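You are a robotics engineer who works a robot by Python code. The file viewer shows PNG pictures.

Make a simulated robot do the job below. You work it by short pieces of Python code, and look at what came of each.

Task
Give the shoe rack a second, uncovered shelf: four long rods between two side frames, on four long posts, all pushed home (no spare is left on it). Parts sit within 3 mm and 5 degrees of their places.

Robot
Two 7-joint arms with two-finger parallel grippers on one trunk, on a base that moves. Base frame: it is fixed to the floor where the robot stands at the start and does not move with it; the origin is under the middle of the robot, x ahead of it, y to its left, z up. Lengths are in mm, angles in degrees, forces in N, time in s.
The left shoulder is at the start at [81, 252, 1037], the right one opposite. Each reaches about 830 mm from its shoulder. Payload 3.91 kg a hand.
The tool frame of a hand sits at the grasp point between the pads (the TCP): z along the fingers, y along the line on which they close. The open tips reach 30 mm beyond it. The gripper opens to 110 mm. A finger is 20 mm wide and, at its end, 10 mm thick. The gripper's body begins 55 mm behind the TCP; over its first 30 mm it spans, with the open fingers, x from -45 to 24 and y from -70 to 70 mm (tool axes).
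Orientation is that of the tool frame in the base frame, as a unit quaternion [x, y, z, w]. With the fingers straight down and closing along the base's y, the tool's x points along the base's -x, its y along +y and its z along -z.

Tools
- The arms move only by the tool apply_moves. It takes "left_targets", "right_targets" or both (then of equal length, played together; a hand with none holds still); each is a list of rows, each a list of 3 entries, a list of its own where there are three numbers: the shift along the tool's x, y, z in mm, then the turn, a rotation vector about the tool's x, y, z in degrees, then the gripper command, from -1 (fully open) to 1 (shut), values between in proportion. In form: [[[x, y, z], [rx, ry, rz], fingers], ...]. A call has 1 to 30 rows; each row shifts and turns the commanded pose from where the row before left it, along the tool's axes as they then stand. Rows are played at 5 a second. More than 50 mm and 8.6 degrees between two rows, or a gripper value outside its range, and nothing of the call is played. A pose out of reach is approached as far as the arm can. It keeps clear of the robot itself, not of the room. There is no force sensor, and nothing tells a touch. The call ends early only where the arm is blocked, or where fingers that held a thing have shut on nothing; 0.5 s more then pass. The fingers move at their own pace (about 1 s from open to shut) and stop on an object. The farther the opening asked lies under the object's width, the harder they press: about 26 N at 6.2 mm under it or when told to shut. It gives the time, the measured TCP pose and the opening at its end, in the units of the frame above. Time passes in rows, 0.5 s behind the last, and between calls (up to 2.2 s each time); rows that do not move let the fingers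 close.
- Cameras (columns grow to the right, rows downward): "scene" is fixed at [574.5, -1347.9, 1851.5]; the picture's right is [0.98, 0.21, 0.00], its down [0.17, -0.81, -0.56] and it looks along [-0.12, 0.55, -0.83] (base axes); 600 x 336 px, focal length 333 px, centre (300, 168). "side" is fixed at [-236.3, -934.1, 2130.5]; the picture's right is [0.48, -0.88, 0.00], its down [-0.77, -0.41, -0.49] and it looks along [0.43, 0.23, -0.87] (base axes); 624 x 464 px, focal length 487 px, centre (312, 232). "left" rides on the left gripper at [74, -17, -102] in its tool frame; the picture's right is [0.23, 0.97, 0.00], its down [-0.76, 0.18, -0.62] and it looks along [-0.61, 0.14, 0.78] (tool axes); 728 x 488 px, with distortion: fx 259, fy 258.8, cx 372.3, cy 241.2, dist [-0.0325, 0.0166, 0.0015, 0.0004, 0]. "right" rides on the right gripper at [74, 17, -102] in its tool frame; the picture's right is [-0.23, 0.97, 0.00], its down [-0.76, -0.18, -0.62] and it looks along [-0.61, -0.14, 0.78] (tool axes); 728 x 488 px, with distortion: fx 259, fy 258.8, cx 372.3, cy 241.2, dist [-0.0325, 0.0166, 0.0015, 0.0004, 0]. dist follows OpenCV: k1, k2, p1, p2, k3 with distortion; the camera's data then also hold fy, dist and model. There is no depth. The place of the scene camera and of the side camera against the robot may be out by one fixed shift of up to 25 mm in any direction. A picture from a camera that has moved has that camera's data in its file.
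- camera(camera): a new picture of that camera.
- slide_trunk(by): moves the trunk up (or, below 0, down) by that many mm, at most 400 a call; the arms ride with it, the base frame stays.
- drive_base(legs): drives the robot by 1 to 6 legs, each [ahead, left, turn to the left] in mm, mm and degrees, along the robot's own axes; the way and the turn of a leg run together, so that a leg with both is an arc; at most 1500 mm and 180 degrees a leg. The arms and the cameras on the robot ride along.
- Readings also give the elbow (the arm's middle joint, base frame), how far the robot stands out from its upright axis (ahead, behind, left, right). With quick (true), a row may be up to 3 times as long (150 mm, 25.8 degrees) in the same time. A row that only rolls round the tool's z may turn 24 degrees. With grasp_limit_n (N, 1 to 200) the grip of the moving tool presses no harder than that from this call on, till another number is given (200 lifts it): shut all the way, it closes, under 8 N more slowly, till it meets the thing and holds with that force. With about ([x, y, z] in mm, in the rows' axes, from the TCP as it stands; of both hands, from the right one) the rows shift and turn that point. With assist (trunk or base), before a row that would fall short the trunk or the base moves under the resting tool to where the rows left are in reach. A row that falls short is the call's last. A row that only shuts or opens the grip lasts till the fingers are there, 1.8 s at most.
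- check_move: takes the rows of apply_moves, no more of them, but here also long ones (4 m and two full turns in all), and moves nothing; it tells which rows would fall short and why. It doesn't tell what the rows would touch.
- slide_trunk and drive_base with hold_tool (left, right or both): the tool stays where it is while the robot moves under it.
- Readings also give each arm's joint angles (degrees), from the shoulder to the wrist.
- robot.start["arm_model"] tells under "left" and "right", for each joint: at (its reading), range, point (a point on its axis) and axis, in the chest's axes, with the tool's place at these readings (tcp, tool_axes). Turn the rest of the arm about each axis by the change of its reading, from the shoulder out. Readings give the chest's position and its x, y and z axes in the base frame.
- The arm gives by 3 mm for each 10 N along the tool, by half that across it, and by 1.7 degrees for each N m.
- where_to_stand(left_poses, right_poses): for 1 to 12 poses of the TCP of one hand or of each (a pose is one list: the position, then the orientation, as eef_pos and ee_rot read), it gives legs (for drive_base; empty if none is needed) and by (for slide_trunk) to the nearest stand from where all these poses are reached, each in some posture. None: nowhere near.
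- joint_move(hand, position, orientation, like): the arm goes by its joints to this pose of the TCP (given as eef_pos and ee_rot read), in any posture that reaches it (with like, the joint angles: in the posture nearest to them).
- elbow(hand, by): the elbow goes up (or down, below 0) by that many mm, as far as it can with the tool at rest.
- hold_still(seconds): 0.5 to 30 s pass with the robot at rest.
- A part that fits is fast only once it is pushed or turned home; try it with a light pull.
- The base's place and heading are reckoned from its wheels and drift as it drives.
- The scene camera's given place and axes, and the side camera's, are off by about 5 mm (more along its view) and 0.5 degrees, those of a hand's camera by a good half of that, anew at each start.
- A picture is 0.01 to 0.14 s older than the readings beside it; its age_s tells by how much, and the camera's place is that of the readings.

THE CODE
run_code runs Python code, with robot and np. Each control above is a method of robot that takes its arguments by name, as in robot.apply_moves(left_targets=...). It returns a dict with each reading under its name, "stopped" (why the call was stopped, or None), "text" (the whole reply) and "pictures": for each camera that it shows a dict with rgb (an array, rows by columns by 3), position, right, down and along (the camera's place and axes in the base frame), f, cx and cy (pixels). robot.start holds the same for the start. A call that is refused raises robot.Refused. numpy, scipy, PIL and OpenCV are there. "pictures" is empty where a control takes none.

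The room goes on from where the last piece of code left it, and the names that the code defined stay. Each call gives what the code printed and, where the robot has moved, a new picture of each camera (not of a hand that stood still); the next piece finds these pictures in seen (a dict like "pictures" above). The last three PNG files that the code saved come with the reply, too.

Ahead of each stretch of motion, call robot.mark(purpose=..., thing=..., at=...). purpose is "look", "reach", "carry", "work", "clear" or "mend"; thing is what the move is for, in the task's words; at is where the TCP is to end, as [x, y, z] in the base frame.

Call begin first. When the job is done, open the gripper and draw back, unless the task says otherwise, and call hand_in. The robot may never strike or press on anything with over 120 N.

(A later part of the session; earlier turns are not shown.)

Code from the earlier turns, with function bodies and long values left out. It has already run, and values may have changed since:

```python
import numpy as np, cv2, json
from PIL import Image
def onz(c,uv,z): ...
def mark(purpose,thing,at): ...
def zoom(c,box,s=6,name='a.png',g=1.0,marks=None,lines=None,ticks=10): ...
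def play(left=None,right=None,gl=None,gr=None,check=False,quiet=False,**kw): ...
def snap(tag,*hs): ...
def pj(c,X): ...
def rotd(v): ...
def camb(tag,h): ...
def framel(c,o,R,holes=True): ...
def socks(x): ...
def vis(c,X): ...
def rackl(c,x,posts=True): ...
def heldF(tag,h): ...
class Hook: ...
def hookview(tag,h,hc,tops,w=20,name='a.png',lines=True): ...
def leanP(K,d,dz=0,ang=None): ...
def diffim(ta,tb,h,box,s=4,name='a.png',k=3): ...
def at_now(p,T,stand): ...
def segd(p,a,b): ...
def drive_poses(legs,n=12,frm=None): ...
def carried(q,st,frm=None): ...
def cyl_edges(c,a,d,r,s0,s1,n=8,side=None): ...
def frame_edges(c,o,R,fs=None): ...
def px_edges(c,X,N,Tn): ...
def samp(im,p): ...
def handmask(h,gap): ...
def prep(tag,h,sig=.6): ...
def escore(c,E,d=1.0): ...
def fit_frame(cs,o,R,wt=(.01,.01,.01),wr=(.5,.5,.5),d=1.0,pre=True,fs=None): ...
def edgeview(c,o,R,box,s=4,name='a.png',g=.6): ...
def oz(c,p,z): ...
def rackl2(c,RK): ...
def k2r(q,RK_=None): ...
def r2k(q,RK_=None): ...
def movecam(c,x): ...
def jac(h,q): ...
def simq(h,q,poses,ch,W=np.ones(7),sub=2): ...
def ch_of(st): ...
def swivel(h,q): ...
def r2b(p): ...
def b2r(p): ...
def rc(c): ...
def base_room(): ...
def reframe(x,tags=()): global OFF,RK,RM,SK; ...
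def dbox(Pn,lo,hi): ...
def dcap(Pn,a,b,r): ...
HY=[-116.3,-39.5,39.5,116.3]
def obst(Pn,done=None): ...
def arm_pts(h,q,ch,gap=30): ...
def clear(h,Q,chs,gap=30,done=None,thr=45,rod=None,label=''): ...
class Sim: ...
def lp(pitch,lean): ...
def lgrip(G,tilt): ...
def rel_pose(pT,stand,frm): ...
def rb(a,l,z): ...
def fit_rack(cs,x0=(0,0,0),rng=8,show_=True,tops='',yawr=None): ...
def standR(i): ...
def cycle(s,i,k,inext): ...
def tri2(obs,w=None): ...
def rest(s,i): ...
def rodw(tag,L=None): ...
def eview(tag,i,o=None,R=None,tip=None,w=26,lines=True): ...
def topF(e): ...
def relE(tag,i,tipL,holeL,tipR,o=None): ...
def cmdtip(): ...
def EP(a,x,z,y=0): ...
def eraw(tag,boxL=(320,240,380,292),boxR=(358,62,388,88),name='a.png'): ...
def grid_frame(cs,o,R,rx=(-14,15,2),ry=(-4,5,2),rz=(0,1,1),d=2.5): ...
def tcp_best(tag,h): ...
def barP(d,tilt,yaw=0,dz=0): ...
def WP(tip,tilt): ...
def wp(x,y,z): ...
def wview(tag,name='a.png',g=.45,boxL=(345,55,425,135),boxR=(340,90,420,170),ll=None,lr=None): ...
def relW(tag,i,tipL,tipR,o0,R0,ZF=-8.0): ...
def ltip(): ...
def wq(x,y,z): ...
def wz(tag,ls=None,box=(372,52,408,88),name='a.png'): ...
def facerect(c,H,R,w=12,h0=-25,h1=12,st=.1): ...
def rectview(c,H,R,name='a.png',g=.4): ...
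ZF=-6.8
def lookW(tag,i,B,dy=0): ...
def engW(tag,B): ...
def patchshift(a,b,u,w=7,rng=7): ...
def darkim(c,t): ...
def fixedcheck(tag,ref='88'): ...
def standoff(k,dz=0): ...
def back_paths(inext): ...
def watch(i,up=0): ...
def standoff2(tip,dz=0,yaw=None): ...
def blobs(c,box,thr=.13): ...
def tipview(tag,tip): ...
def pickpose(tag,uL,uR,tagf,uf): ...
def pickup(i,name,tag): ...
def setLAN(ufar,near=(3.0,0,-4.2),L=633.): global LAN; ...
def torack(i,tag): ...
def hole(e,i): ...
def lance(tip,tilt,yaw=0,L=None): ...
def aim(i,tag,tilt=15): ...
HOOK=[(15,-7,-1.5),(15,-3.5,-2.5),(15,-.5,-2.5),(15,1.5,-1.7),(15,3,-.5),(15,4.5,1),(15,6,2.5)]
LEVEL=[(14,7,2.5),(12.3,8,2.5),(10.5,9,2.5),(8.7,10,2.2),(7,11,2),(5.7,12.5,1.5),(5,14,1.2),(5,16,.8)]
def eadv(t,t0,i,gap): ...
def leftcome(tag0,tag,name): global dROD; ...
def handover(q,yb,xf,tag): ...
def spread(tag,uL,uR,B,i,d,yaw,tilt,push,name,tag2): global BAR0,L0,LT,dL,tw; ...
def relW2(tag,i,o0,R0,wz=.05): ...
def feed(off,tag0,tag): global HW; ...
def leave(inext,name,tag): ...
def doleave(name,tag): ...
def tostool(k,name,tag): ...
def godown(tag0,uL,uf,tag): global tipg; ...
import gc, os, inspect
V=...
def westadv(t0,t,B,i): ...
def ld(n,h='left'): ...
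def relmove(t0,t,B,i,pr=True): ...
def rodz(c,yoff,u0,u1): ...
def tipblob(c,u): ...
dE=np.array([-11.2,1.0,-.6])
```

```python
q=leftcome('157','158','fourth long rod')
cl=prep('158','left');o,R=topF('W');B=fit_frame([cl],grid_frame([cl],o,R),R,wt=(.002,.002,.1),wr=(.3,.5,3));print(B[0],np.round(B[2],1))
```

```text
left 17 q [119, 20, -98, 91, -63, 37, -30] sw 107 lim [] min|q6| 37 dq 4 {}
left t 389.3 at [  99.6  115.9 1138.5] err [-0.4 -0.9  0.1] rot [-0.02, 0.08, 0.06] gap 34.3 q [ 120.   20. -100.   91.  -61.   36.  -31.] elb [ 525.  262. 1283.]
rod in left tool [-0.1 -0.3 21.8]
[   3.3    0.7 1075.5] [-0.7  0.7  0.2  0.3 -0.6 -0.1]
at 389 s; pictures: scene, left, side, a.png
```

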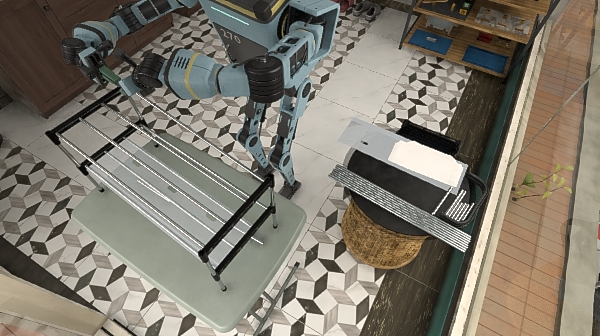

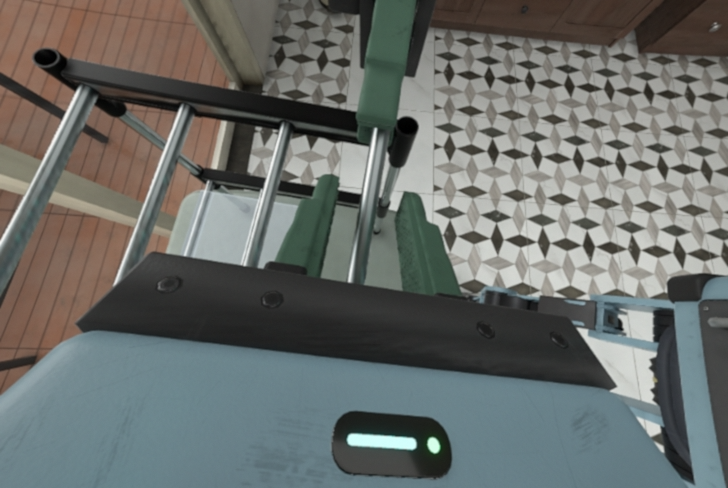

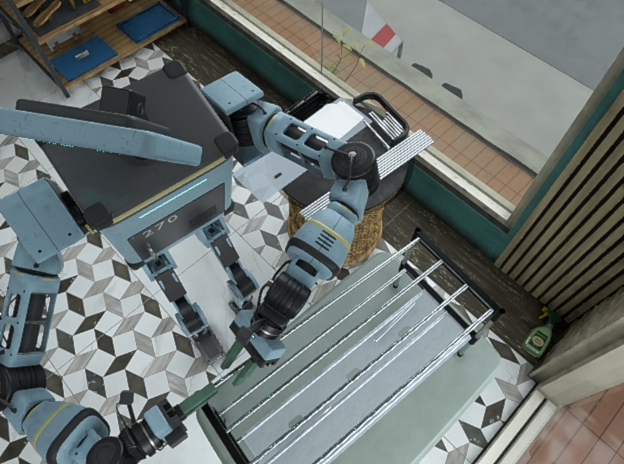

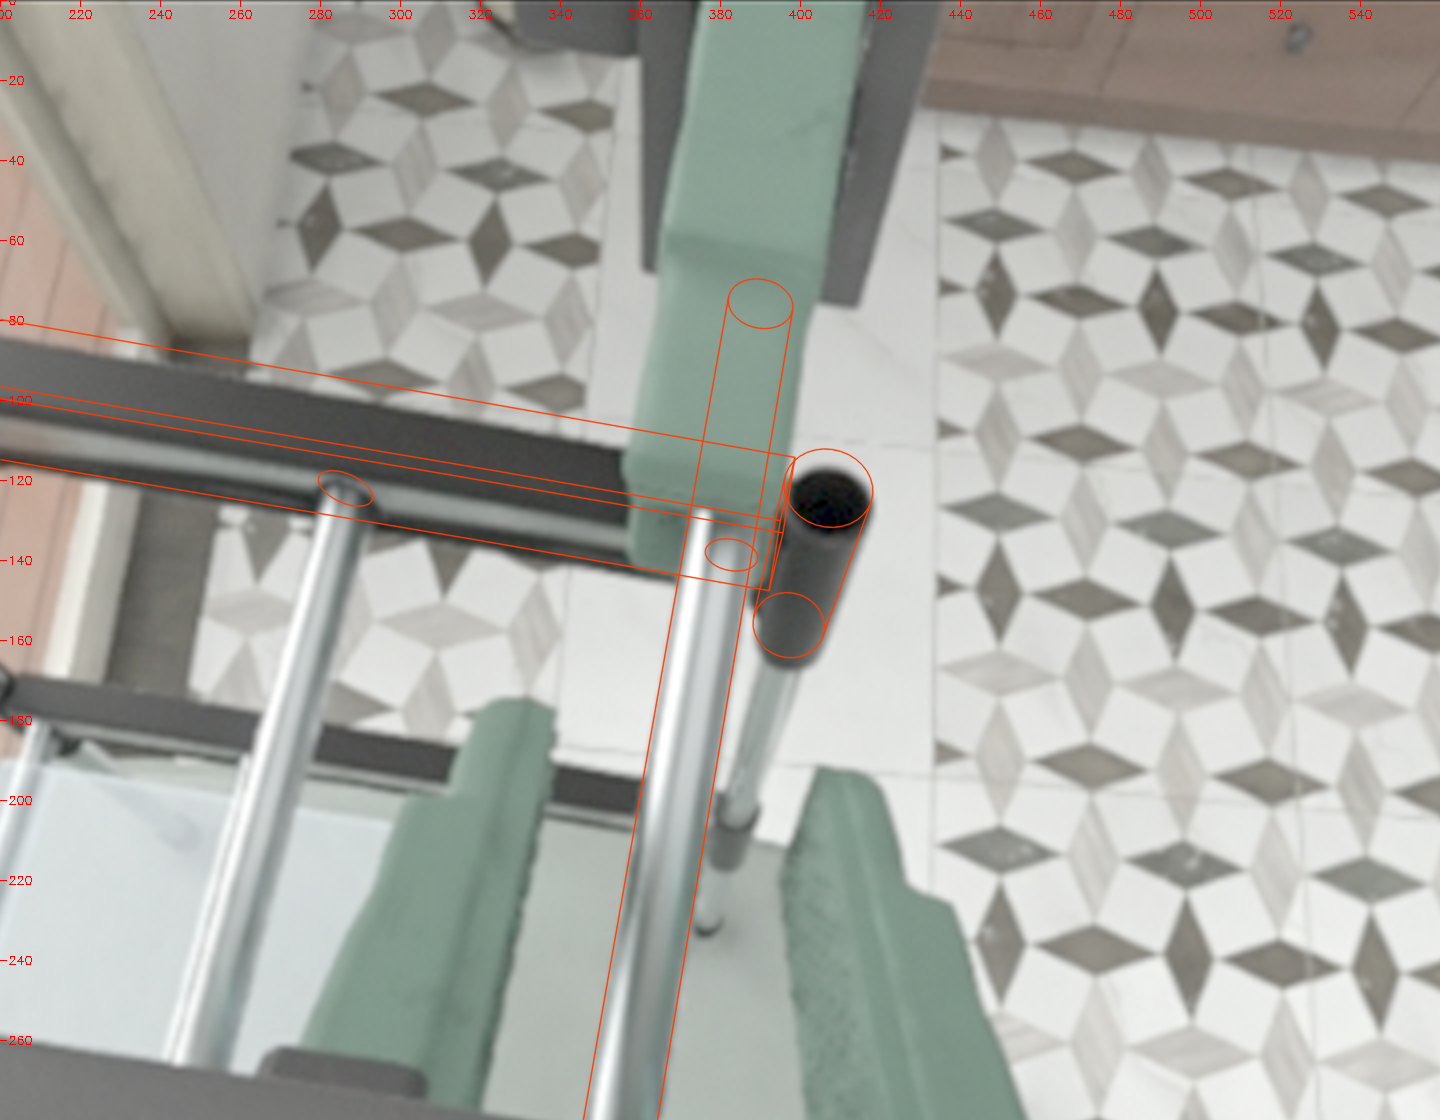

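```python
src=inspect.getsource(handover).replace("pl+Tl[:,1]*q[1]","pl+Tl@np.array([0,q[1],1.5])");exec(src)
q[1]=-.2
B=handover(q,78,3.3,'159');fixedcheck('159')
```

```text
left t 390.7 at [  99.6  117.2 1137.8] err [0.8 0.7 0.3] rot [0.09, 0.07, 0.29] gap 8.2 q [ 120.   20. -100.   91.  -62.   36.  -30.] elb [ 527.  259. 1282.]
 right 13 q [66, 41, -42, 72, 144, -75, 6] sw 54 lim [] min|q6| 66 dq 4 {'W:finger': (7, 1), 'W:body': (36, 0), 'rod2:finger': (29, 12)}
right t 394.2 at [ -23.4   79.2 1076.3] err [-1.2  1.2  0.3] rot [-0.01, 0.29, 0.03] gap 42.0 q [ 64.  40. -38.  72. 141. -77.   8.] elb [-263.  382. 1052.]
W top by left [   1.1    0.4 1075.4] [ 0.4 -0.4 -0.2] right tcp [ -22.5   77.2 1075.9]
scene topNW(4.2,-22.8) topSW(-0.0,0.5) topNE(5.3,2.6) topSE(7.0,1.0) lowNW(0.6,-0.2) lowSW(-0.3,-0.2) lowNE(0.9,-0.4) lowSE(1.1,0.4) footNW(0.2,0.3) footSW(-0.1,0.0) footNE(-0.2,-0.2) footSE(-0.2,-0.1)
side topNW(2.9,-18.2) topNE(8.1,2.5) topSE(7.5,0.5) lowNW(3.1,17.3) lowNE(0.7,0.3) lowSE(1.0,-0.8) footNW(1.4,18.0) footNE(-0.1,-0.1) footSE(-0.1,0.0)
at 394 s; pictures: scene, right, left, side, a.png
```

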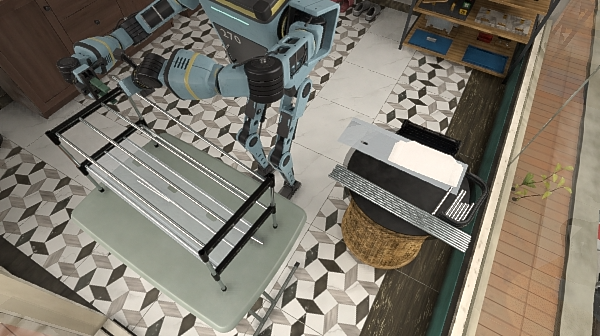

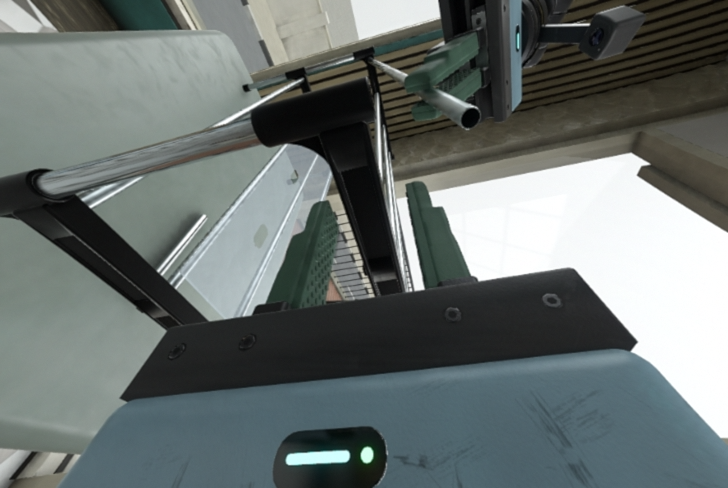

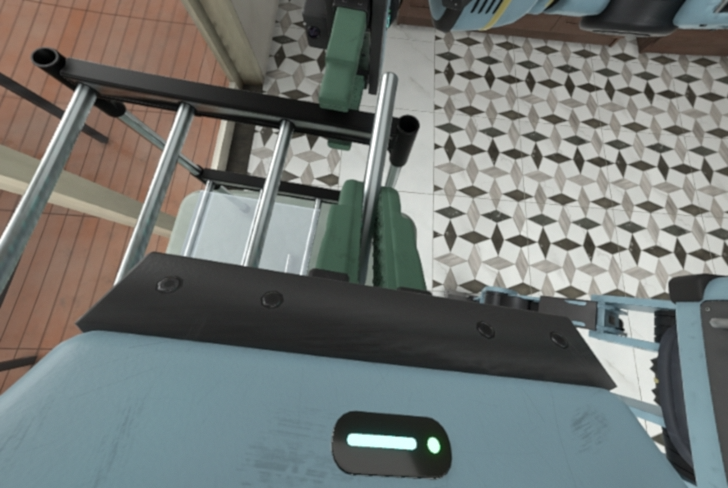

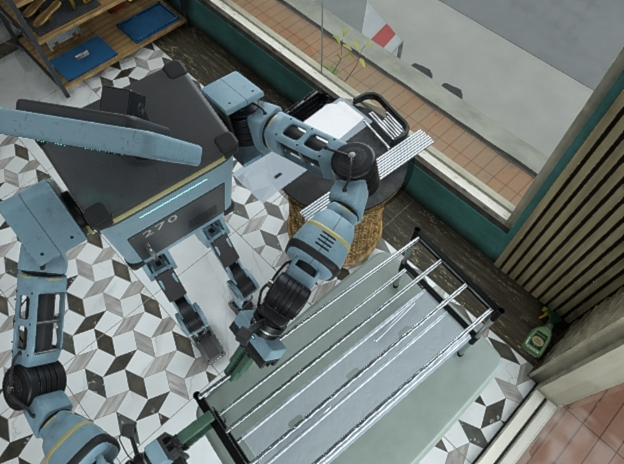

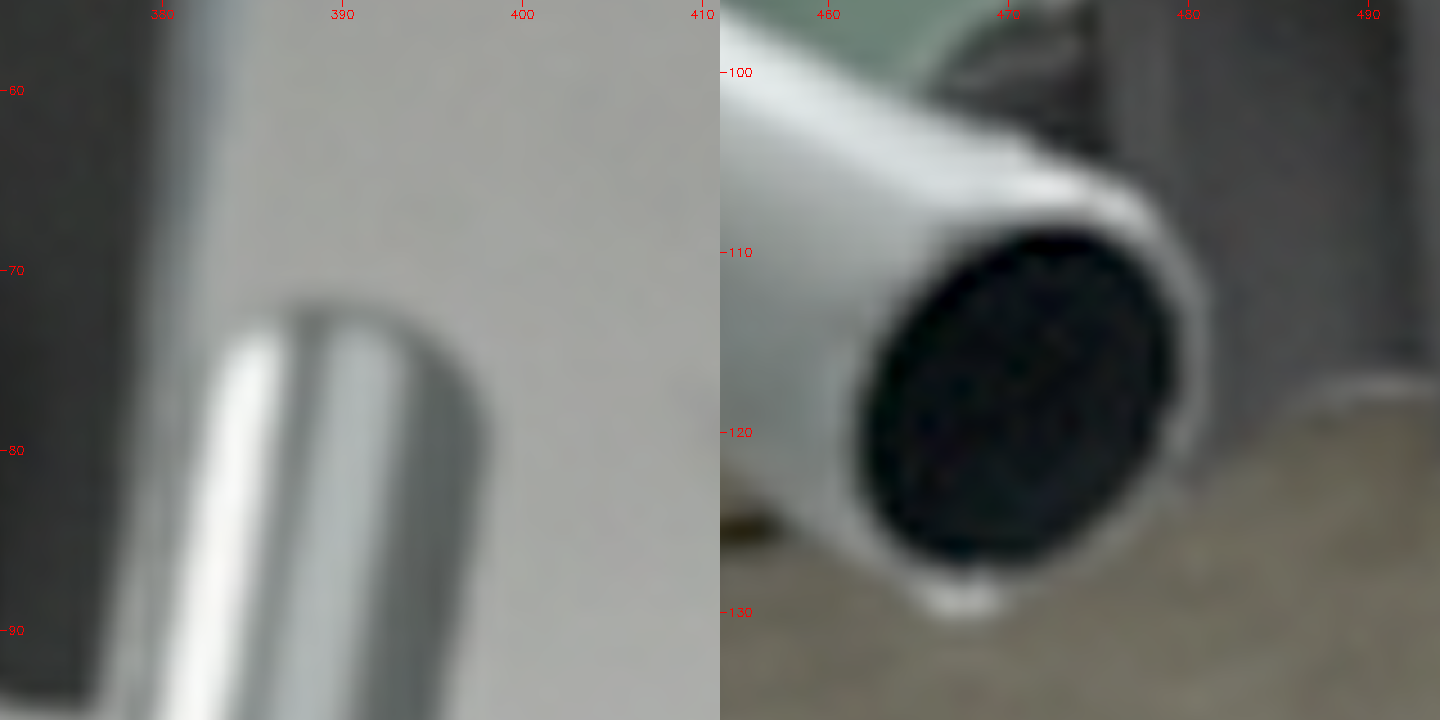

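```python
def ovl(tag,uL,uR,i,x0):
    t_,e_=tri2([(camb(tag,'left'),uL),(camb(tag,'right'),uR)]);o,R=topF('W');cl,cr=prep(tag,'left'),prep(tag,'right')
    Bl=fit_frame([cl],o+[x0,0,0],R,wt=(.002,.002,.02),wr=(.3,.5,3));Br=fit_frame([cr],o+[x0,0,0],Bl[1],wt=(.5,.01,.002),wr=(3,3,3))
    Hl=Bl[0]+Bl[1]@[-HY[i],0,ZF];Hr=Br[0]+Br[1]@[-HY[i],0,ZF];H,e2=tri2([(cl,pj(cl,Hl)[0]),(cr,pj(cr,Hr)[0])]);Hz=onz(cl,pj(cl,Hl)[0],Hr[2])
    print(tag,'tip',t_,e_,'Hl',Hl,'Hr',Hr,'H',H,e2,'Hz',Hz,'overlap',Hz[0]-t_[0]+(t_[2]-Hz[2])**2/1264,np.round(Bl[2][3:],1));return Bl,Br,Hz
ovl('135',(390.9,72.0),(470.8,241.7),0,1.5)
uL,uR=(389.9,77.9),(470.5,118.3);Bl,Br,Hz=ovl('159',uL,uR,3,1.5)
cr=camb('159','right');zoom(cr,(220,40,480,310),4,'a.png',.4,lines=framel(cr,Br[0],Br[1]),ticks=20)
```

```text
135 tip [   2.2 -115.5 1131.5] [0.67, 0.67] Hl [   9.6 -114.6 1078.4] Hr [   8.6 -118.1 1075.7] H [   6.9 -115.4 1075.6] [0.99, 0.99] Hz [   7.7 -114.6 1075.7] overlap 7.990505180679629 [0.5 0.5 0.1]
159 tip [   3.6  114.5 1131. ] [0.15, 0.15] Hl [   8.8  116.7 1075.7] Hr [   8.7  115.4 1075.3] H [   8.3  116.1 1075.3] [0.56, 0.56] Hz [   8.5  116.7 1075.3] overlap 7.36180011836171 [ 0.4 -0.4 -0.2]
at 394 s; pictures: a.png
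```

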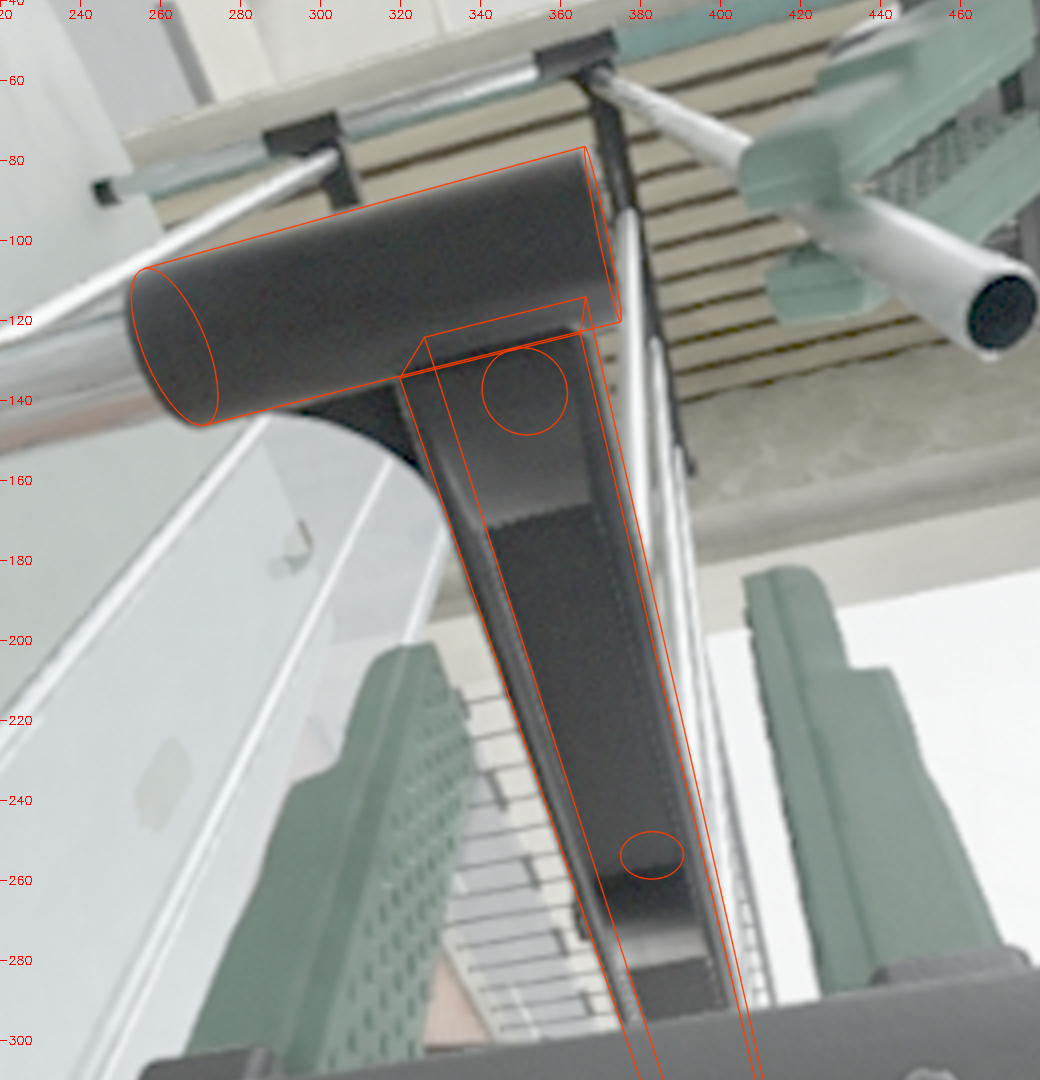

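```python
d,yaw,tilt=6.9,3.9,.3
spread('159',uL,uR,Bl,3,d,yaw,tilt,.6,'fourth long rod','160')
o,R=topF('W');R0=rotd([0,0,yaw-.4])@rotd([0,-tilt,0])@R
dW,B=relW2('160',3,o+[1.6-d+78*.061,.6,.5],R0)
cl=camb('160','left');zoom(cl,(0,0,460,200),4,'b.png',.5,lines=framel(cl,B[0],B[1]),ticks=20);fixedcheck('160')
```

```text
tip [   3.6  114.5 1131. ] [0.15, 0.15] in left tool [55.7 -0.2 78.2] hole [   8.8  116.7 1075.7] overlap 7.586679081040032
right t 394.7 at [ -23.3   79.1 1076.2] err [-1.1  1.1  0.2] rot [-0.01, 0.29, 0.03] gap 21.3 q [ 64.  40. -38.  72. 141. -77.   8.] elb [-263.  382. 1052.]
left t 396.6 at [  95.9  118.5 1105.9] err [-0.8 -0.2 -0.6] rot [-0.04, -0.06, 0.04] gap 8.3 q [ 119.   18. -103.   91.  -64.   36.  -29.] elb [ 516.  259. 1278.]
right t 396.6 at [ -29.2   78.3 1075.5] err [-0.2  1.9 -1.2] rot [-0.09, 0.34, -0.12] gap 21.2 q [ 66.  39. -38.  68. 142. -83.   7.] elb [-253.  373. 1055.]
scene topNW(50.1,-15.5) topSW(6.8,1.9) topNE(-0.4,1.1) topSE(2.9,1.4) lowNW(-0.7,0.6) lowSW(0.9,0.3) lowNE(-0.7,-0.3) lowSE(0.6,-0.1) footNW(-0.1,-0.0) footSW(0.1,0.1) footNE(0.0,0.1) footSE(0.0,-0.0)
side topNW(-9.2,1.5) topNE(-1.1,1.8) topSE(2.8,1.4) lowNW(-3.1,1.0) lowNE(-0.3,-0.2) lowSE(0.3,0.1) footNW(-1.0,-0.7) footNE(0.0,-0.1) footSE(0.0,-0.0)
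frame [  -0.8    2.7 1076.7] [ 0.1 -0.1 -0.3] tip [   0.6  117.5 1094.6] hole [  -1.   119.2 1077.4] tip-hole [ 1.5 -1.7 17.1] hole in right tool [38.8  0.3 29.3]
scene topNW(-6.0,-25.8) topSW(6.2,2.1) topNE(4.2,4.4) topSE(9.8,2.4) lowNW(-0.8,0.3) lowSW(0.5,0.2) lowNE(-0.0,-0.9) lowSE(1.8,0.3) footNW(0.3,0.2) footSW(0.1,0.0) footNE(-0.2,-0.3) footSE(-0.1,-0.1)
side topNW(-7.0,2.1) topNE(6.7,4.0) topSE(10.3,2.1) lowNW(-7.1,22.1) lowNE(0.4,0.2) lowSE(1.4,-0.7) footNW(-0.4,-7.0) footNE(-0.1,-0.1) footSE(0.1,-0.1)
at 397 s; pictures: scene, right, left, side, a.png, b.png
```

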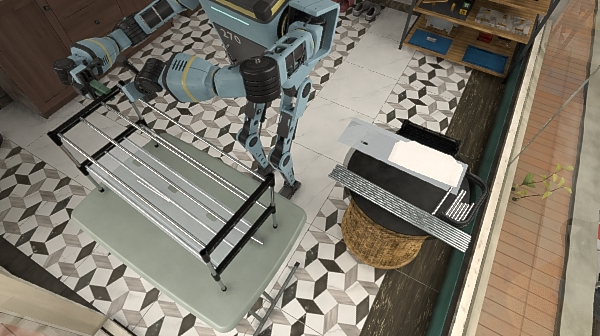

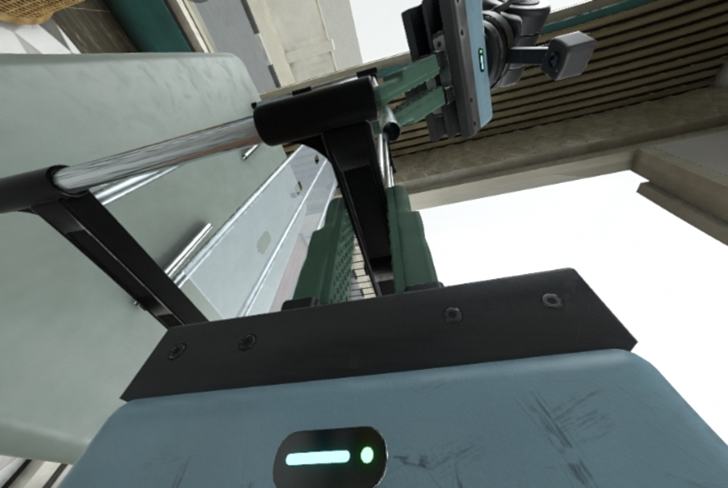

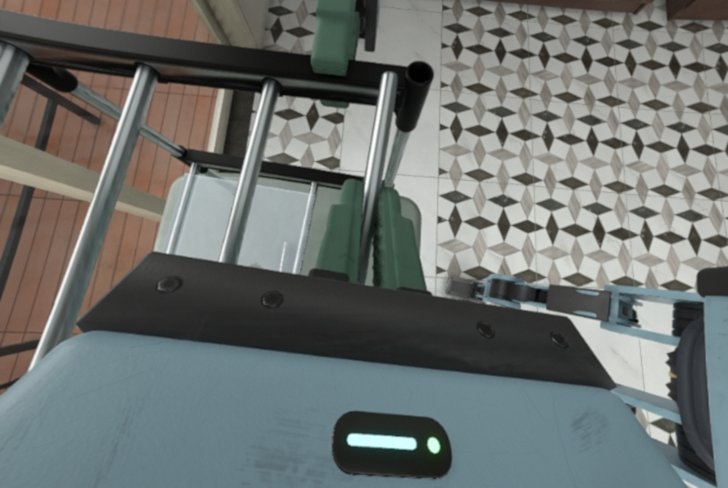

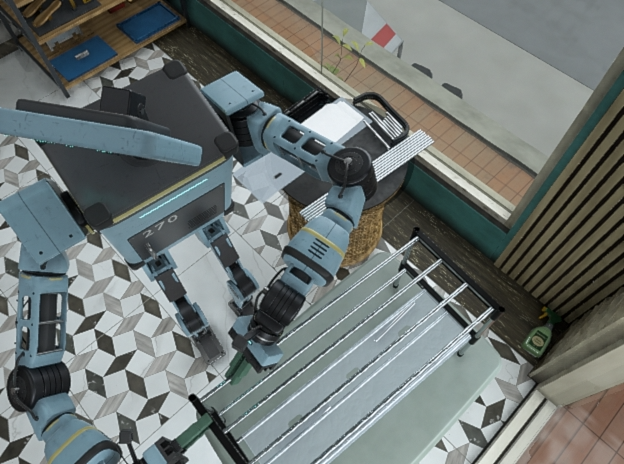

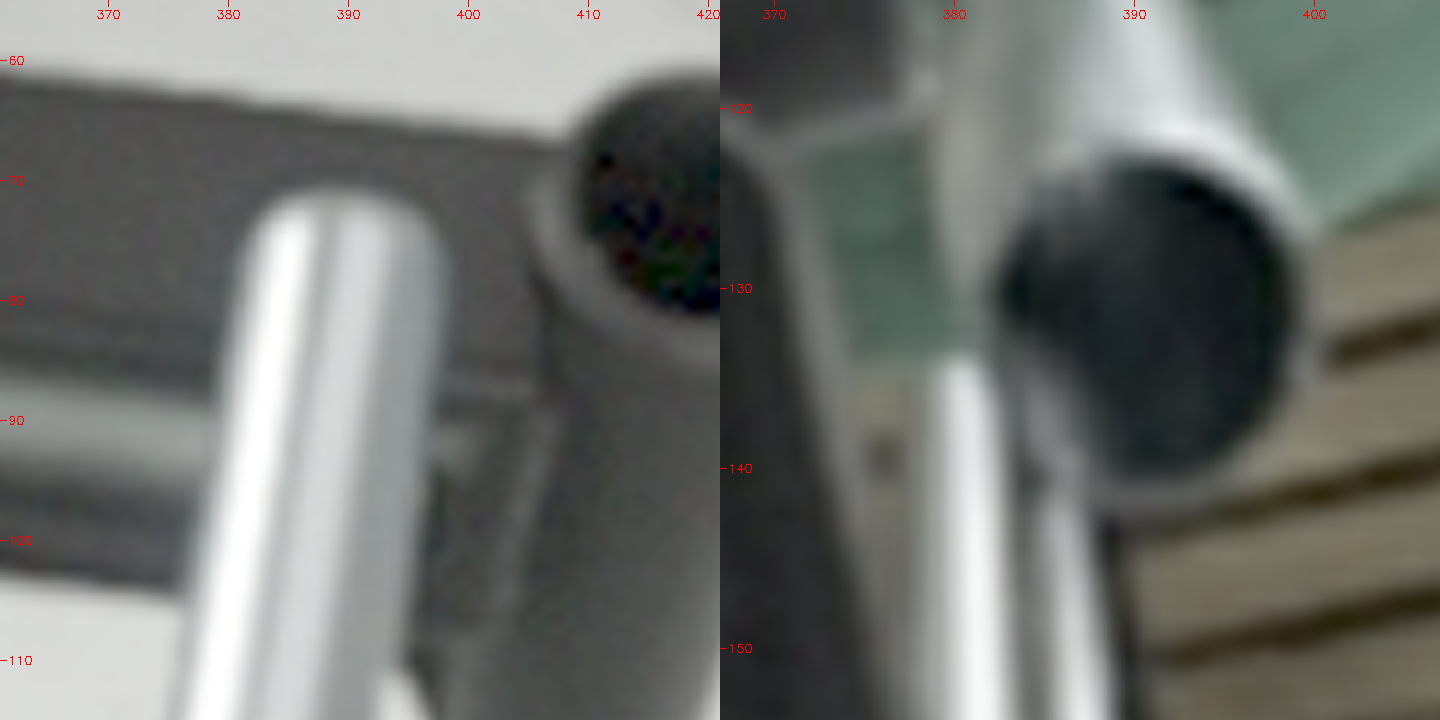

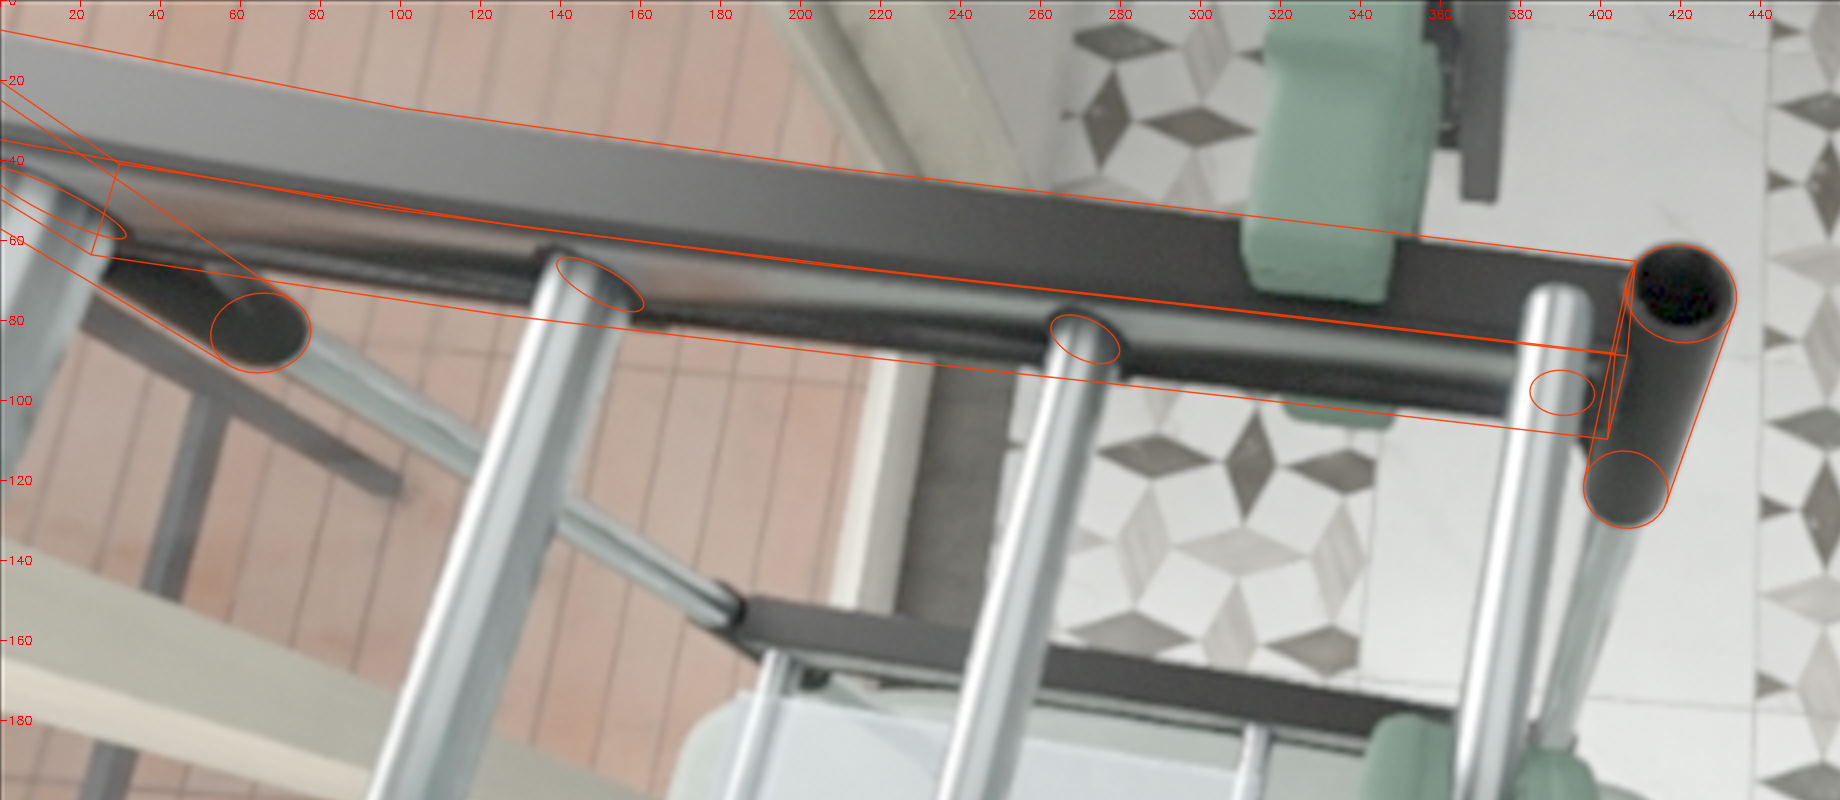

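```python
tag='160';cl,cr=prep(tag,'left'),prep(tag,'right')
Br=fit_frame([cr],B[0],B[1],wt=(.05,.01,.002),wr=(1,1,3));Hl=B[0]+B[1]@[-HY[3],0,ZF];Hr=Br[0]+Br[1]@[-HY[3],0,ZF];print(Hl,Hr,np.round(Br[2],2))
H,e2=tri2([(cl,pj(cl,Hl)[0]),(cr,pj(cr,Hr)[0])],[3,1]);t_,e_=tri2([(cl,(389.6,76.7)),(cr,(390.4,131.9))],[3,1]);print(H,e2,t_,e_,np.round(t_-H,2).tolist())
pr,Tr=tcp_best(tag,'right');print('tip in right tool',Tr.T@(t_-pr),'hole',Tr.T@(H-pr))
zoom(cr,(240,50,440,200),6,'a.png',.4,lines=framel(cr,Br[0],Br[1]),ticks=20)
```

```text
[  -1.   119.2 1077.4] [  -2.2  119.  1078.3] [-1.  -0.2  1.  -0.   0.1  0. ]
[  -0.5  119.  1078. ] [0.14, 0.43] [   1.6  117.6 1096.3] [0.23, 0.68] [2.09, -1.48, 18.31]
tip in right tool [37.  19.3 31.7] hole [38.6  1.  29.7]
at 397 s; pictures: a.png
```

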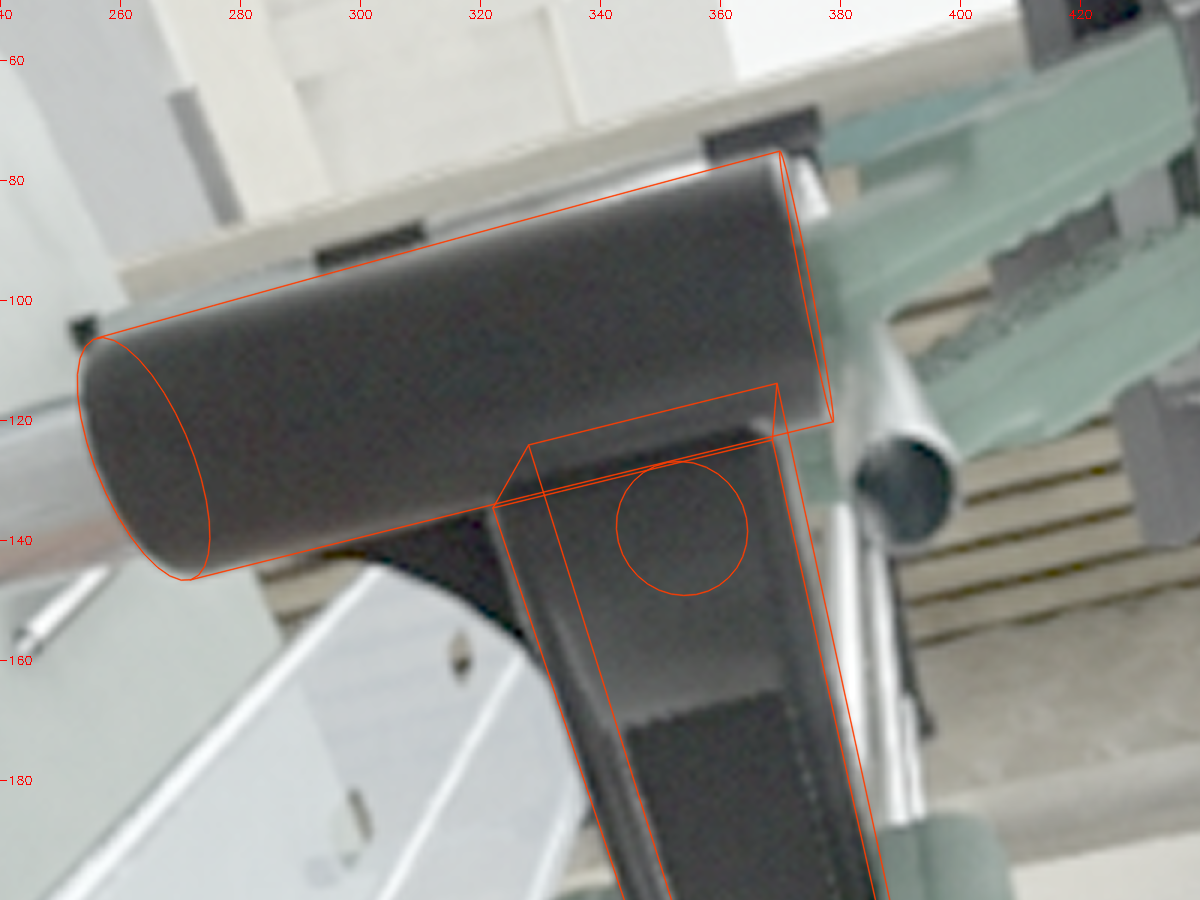

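```python
dW=np.array([2.1,-1.5,18.5]);HW=ltip()-dW
play(left=[wq(2.3,-1.2,15.5),wq(2.3,-.8,11.5),wq(2.3,-.5,7),wq(2.1,-.3,3.5),wq(1.7,-.2,1.2),wq(1.0,-.2,.3)])
B=lookW('161',3,B);snap('161','left','right','scene','side')
Image.fromarray(np.hstack([zoom(V['143']['left'],(362,48,418,104),14,None,.45),zoom(V['161']['left'],(361,54,417,110),14,None,.45)])).save('b.png')
Image.fromarray(np.hstack([zoom(V[t]['right'],(340,0,620,160),3,None,.6) for t in('160','161')])).save('c.png')
```

```text
left t 398.3 at [  95.2  121.1 1091.6] err [-0.   1.1  0.9] rot [-0.19, 0.08, -0.07] gap 8.3 q [ 119.   17. -104.   91.  -66.   35.  -28.] elb [ 510.  255. 1276.]
[(6, 4.0, 11.0), (5, 0.6, 5.6), (4, 0.5, 7.4), (3, -1.85, 4.7), (2, -2.1, 5.2), (1, -0.25, 1.5), (-11, 1.55, 12.5), (-14, 1.5, 12.8)] cam [113.6   3.5 135. ] H [   1.6  117.9 1078.9]
at 398 s; pictures: scene, left, side, a.png, b.png, c.png
```

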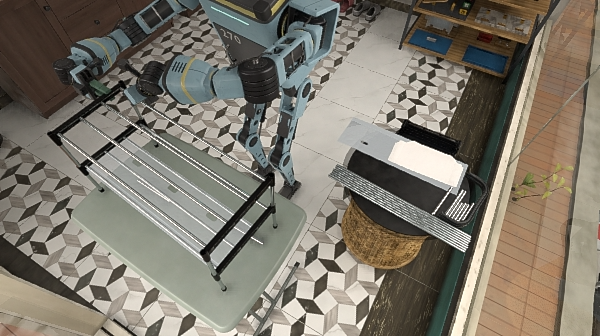

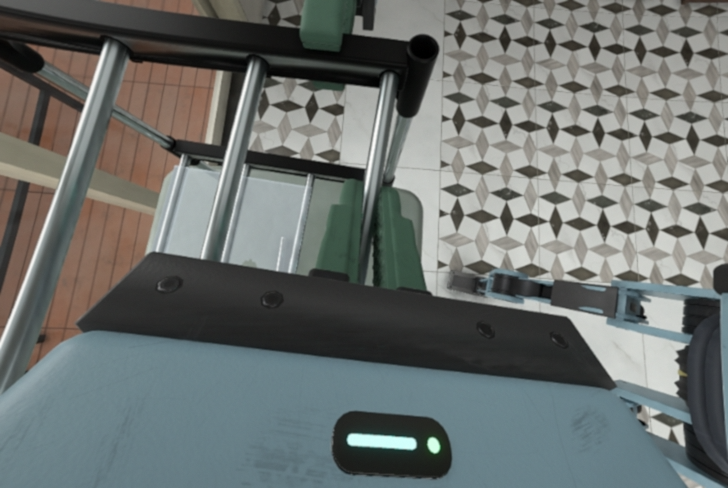

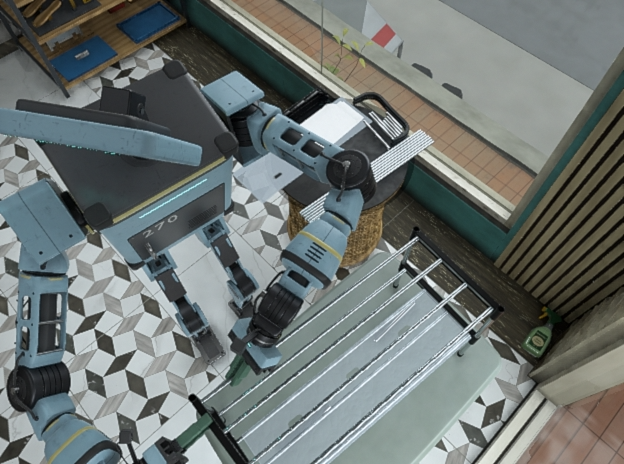

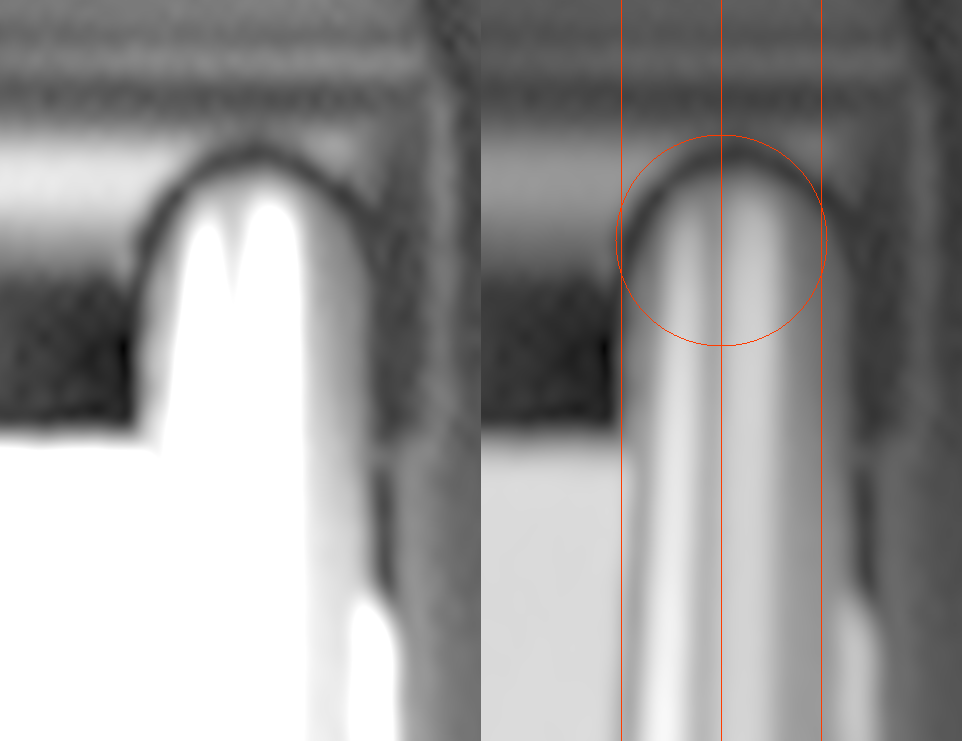

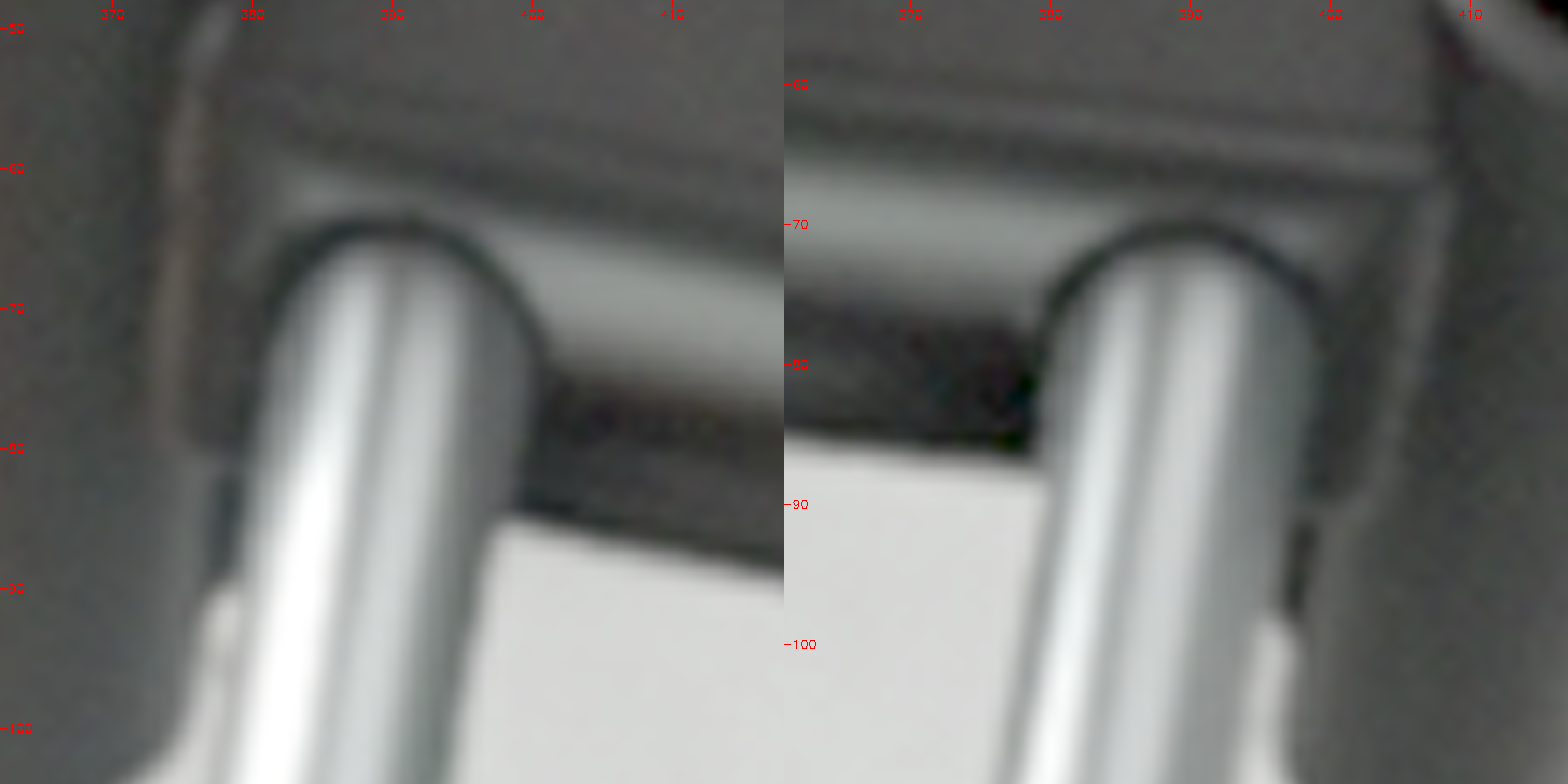

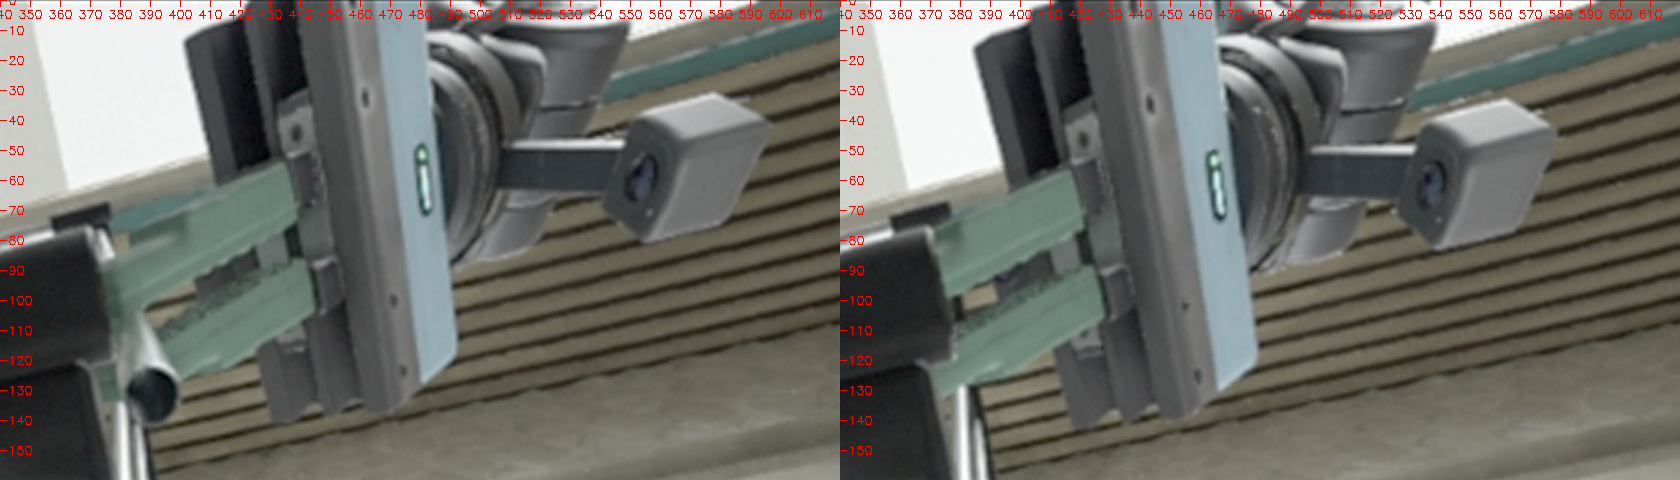

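```python
play(left=[wq(*a) for a in[(.3,-.2,0),(-.4,-.2,-.35),(-1.1,-.1,-.6),(-2,-.1,-.5)]])
snap('162','left','right','scene','side')
def wcmp(t0,t):
    Image.fromarray(np.hstack([zoom(V[k]['left'],(361,54,417,110),14,None,.45) for k in(t0,t)])).save('b.png')
    for k in(t0,t): print(k,tcp_best(k,'left')[0]-V[k]['cmd']['left'][0],tcp_best(k,'right')[0]-V[k]['cmd']['right'][0])
    return relmove(t0,t,B,3)
wcmp('161','162')
```

```text
left t 399.4 at [  92.4  120.3 1091. ] err [0.2 0.2 1.1] rot [-0.19, 0.08, -0.07] gap 8.3 q [ 118.   16. -104.   90.  -66.   35.  -28.] elb [ 508.  257. 1272.]
161 [-0.2  0.7  0.8] [1.3 2.3 0.5]
162 [-0.1  0.2  0.6] [1.4 2.2 0.5]
161 162 moved [-3.46, -0.03, -1.12] res [ 0.  -0.  -0.   0.  -0.   0.   0.1  0.1 -0.  -0. ]
at 399 s; pictures: scene, left, side, b.png
```

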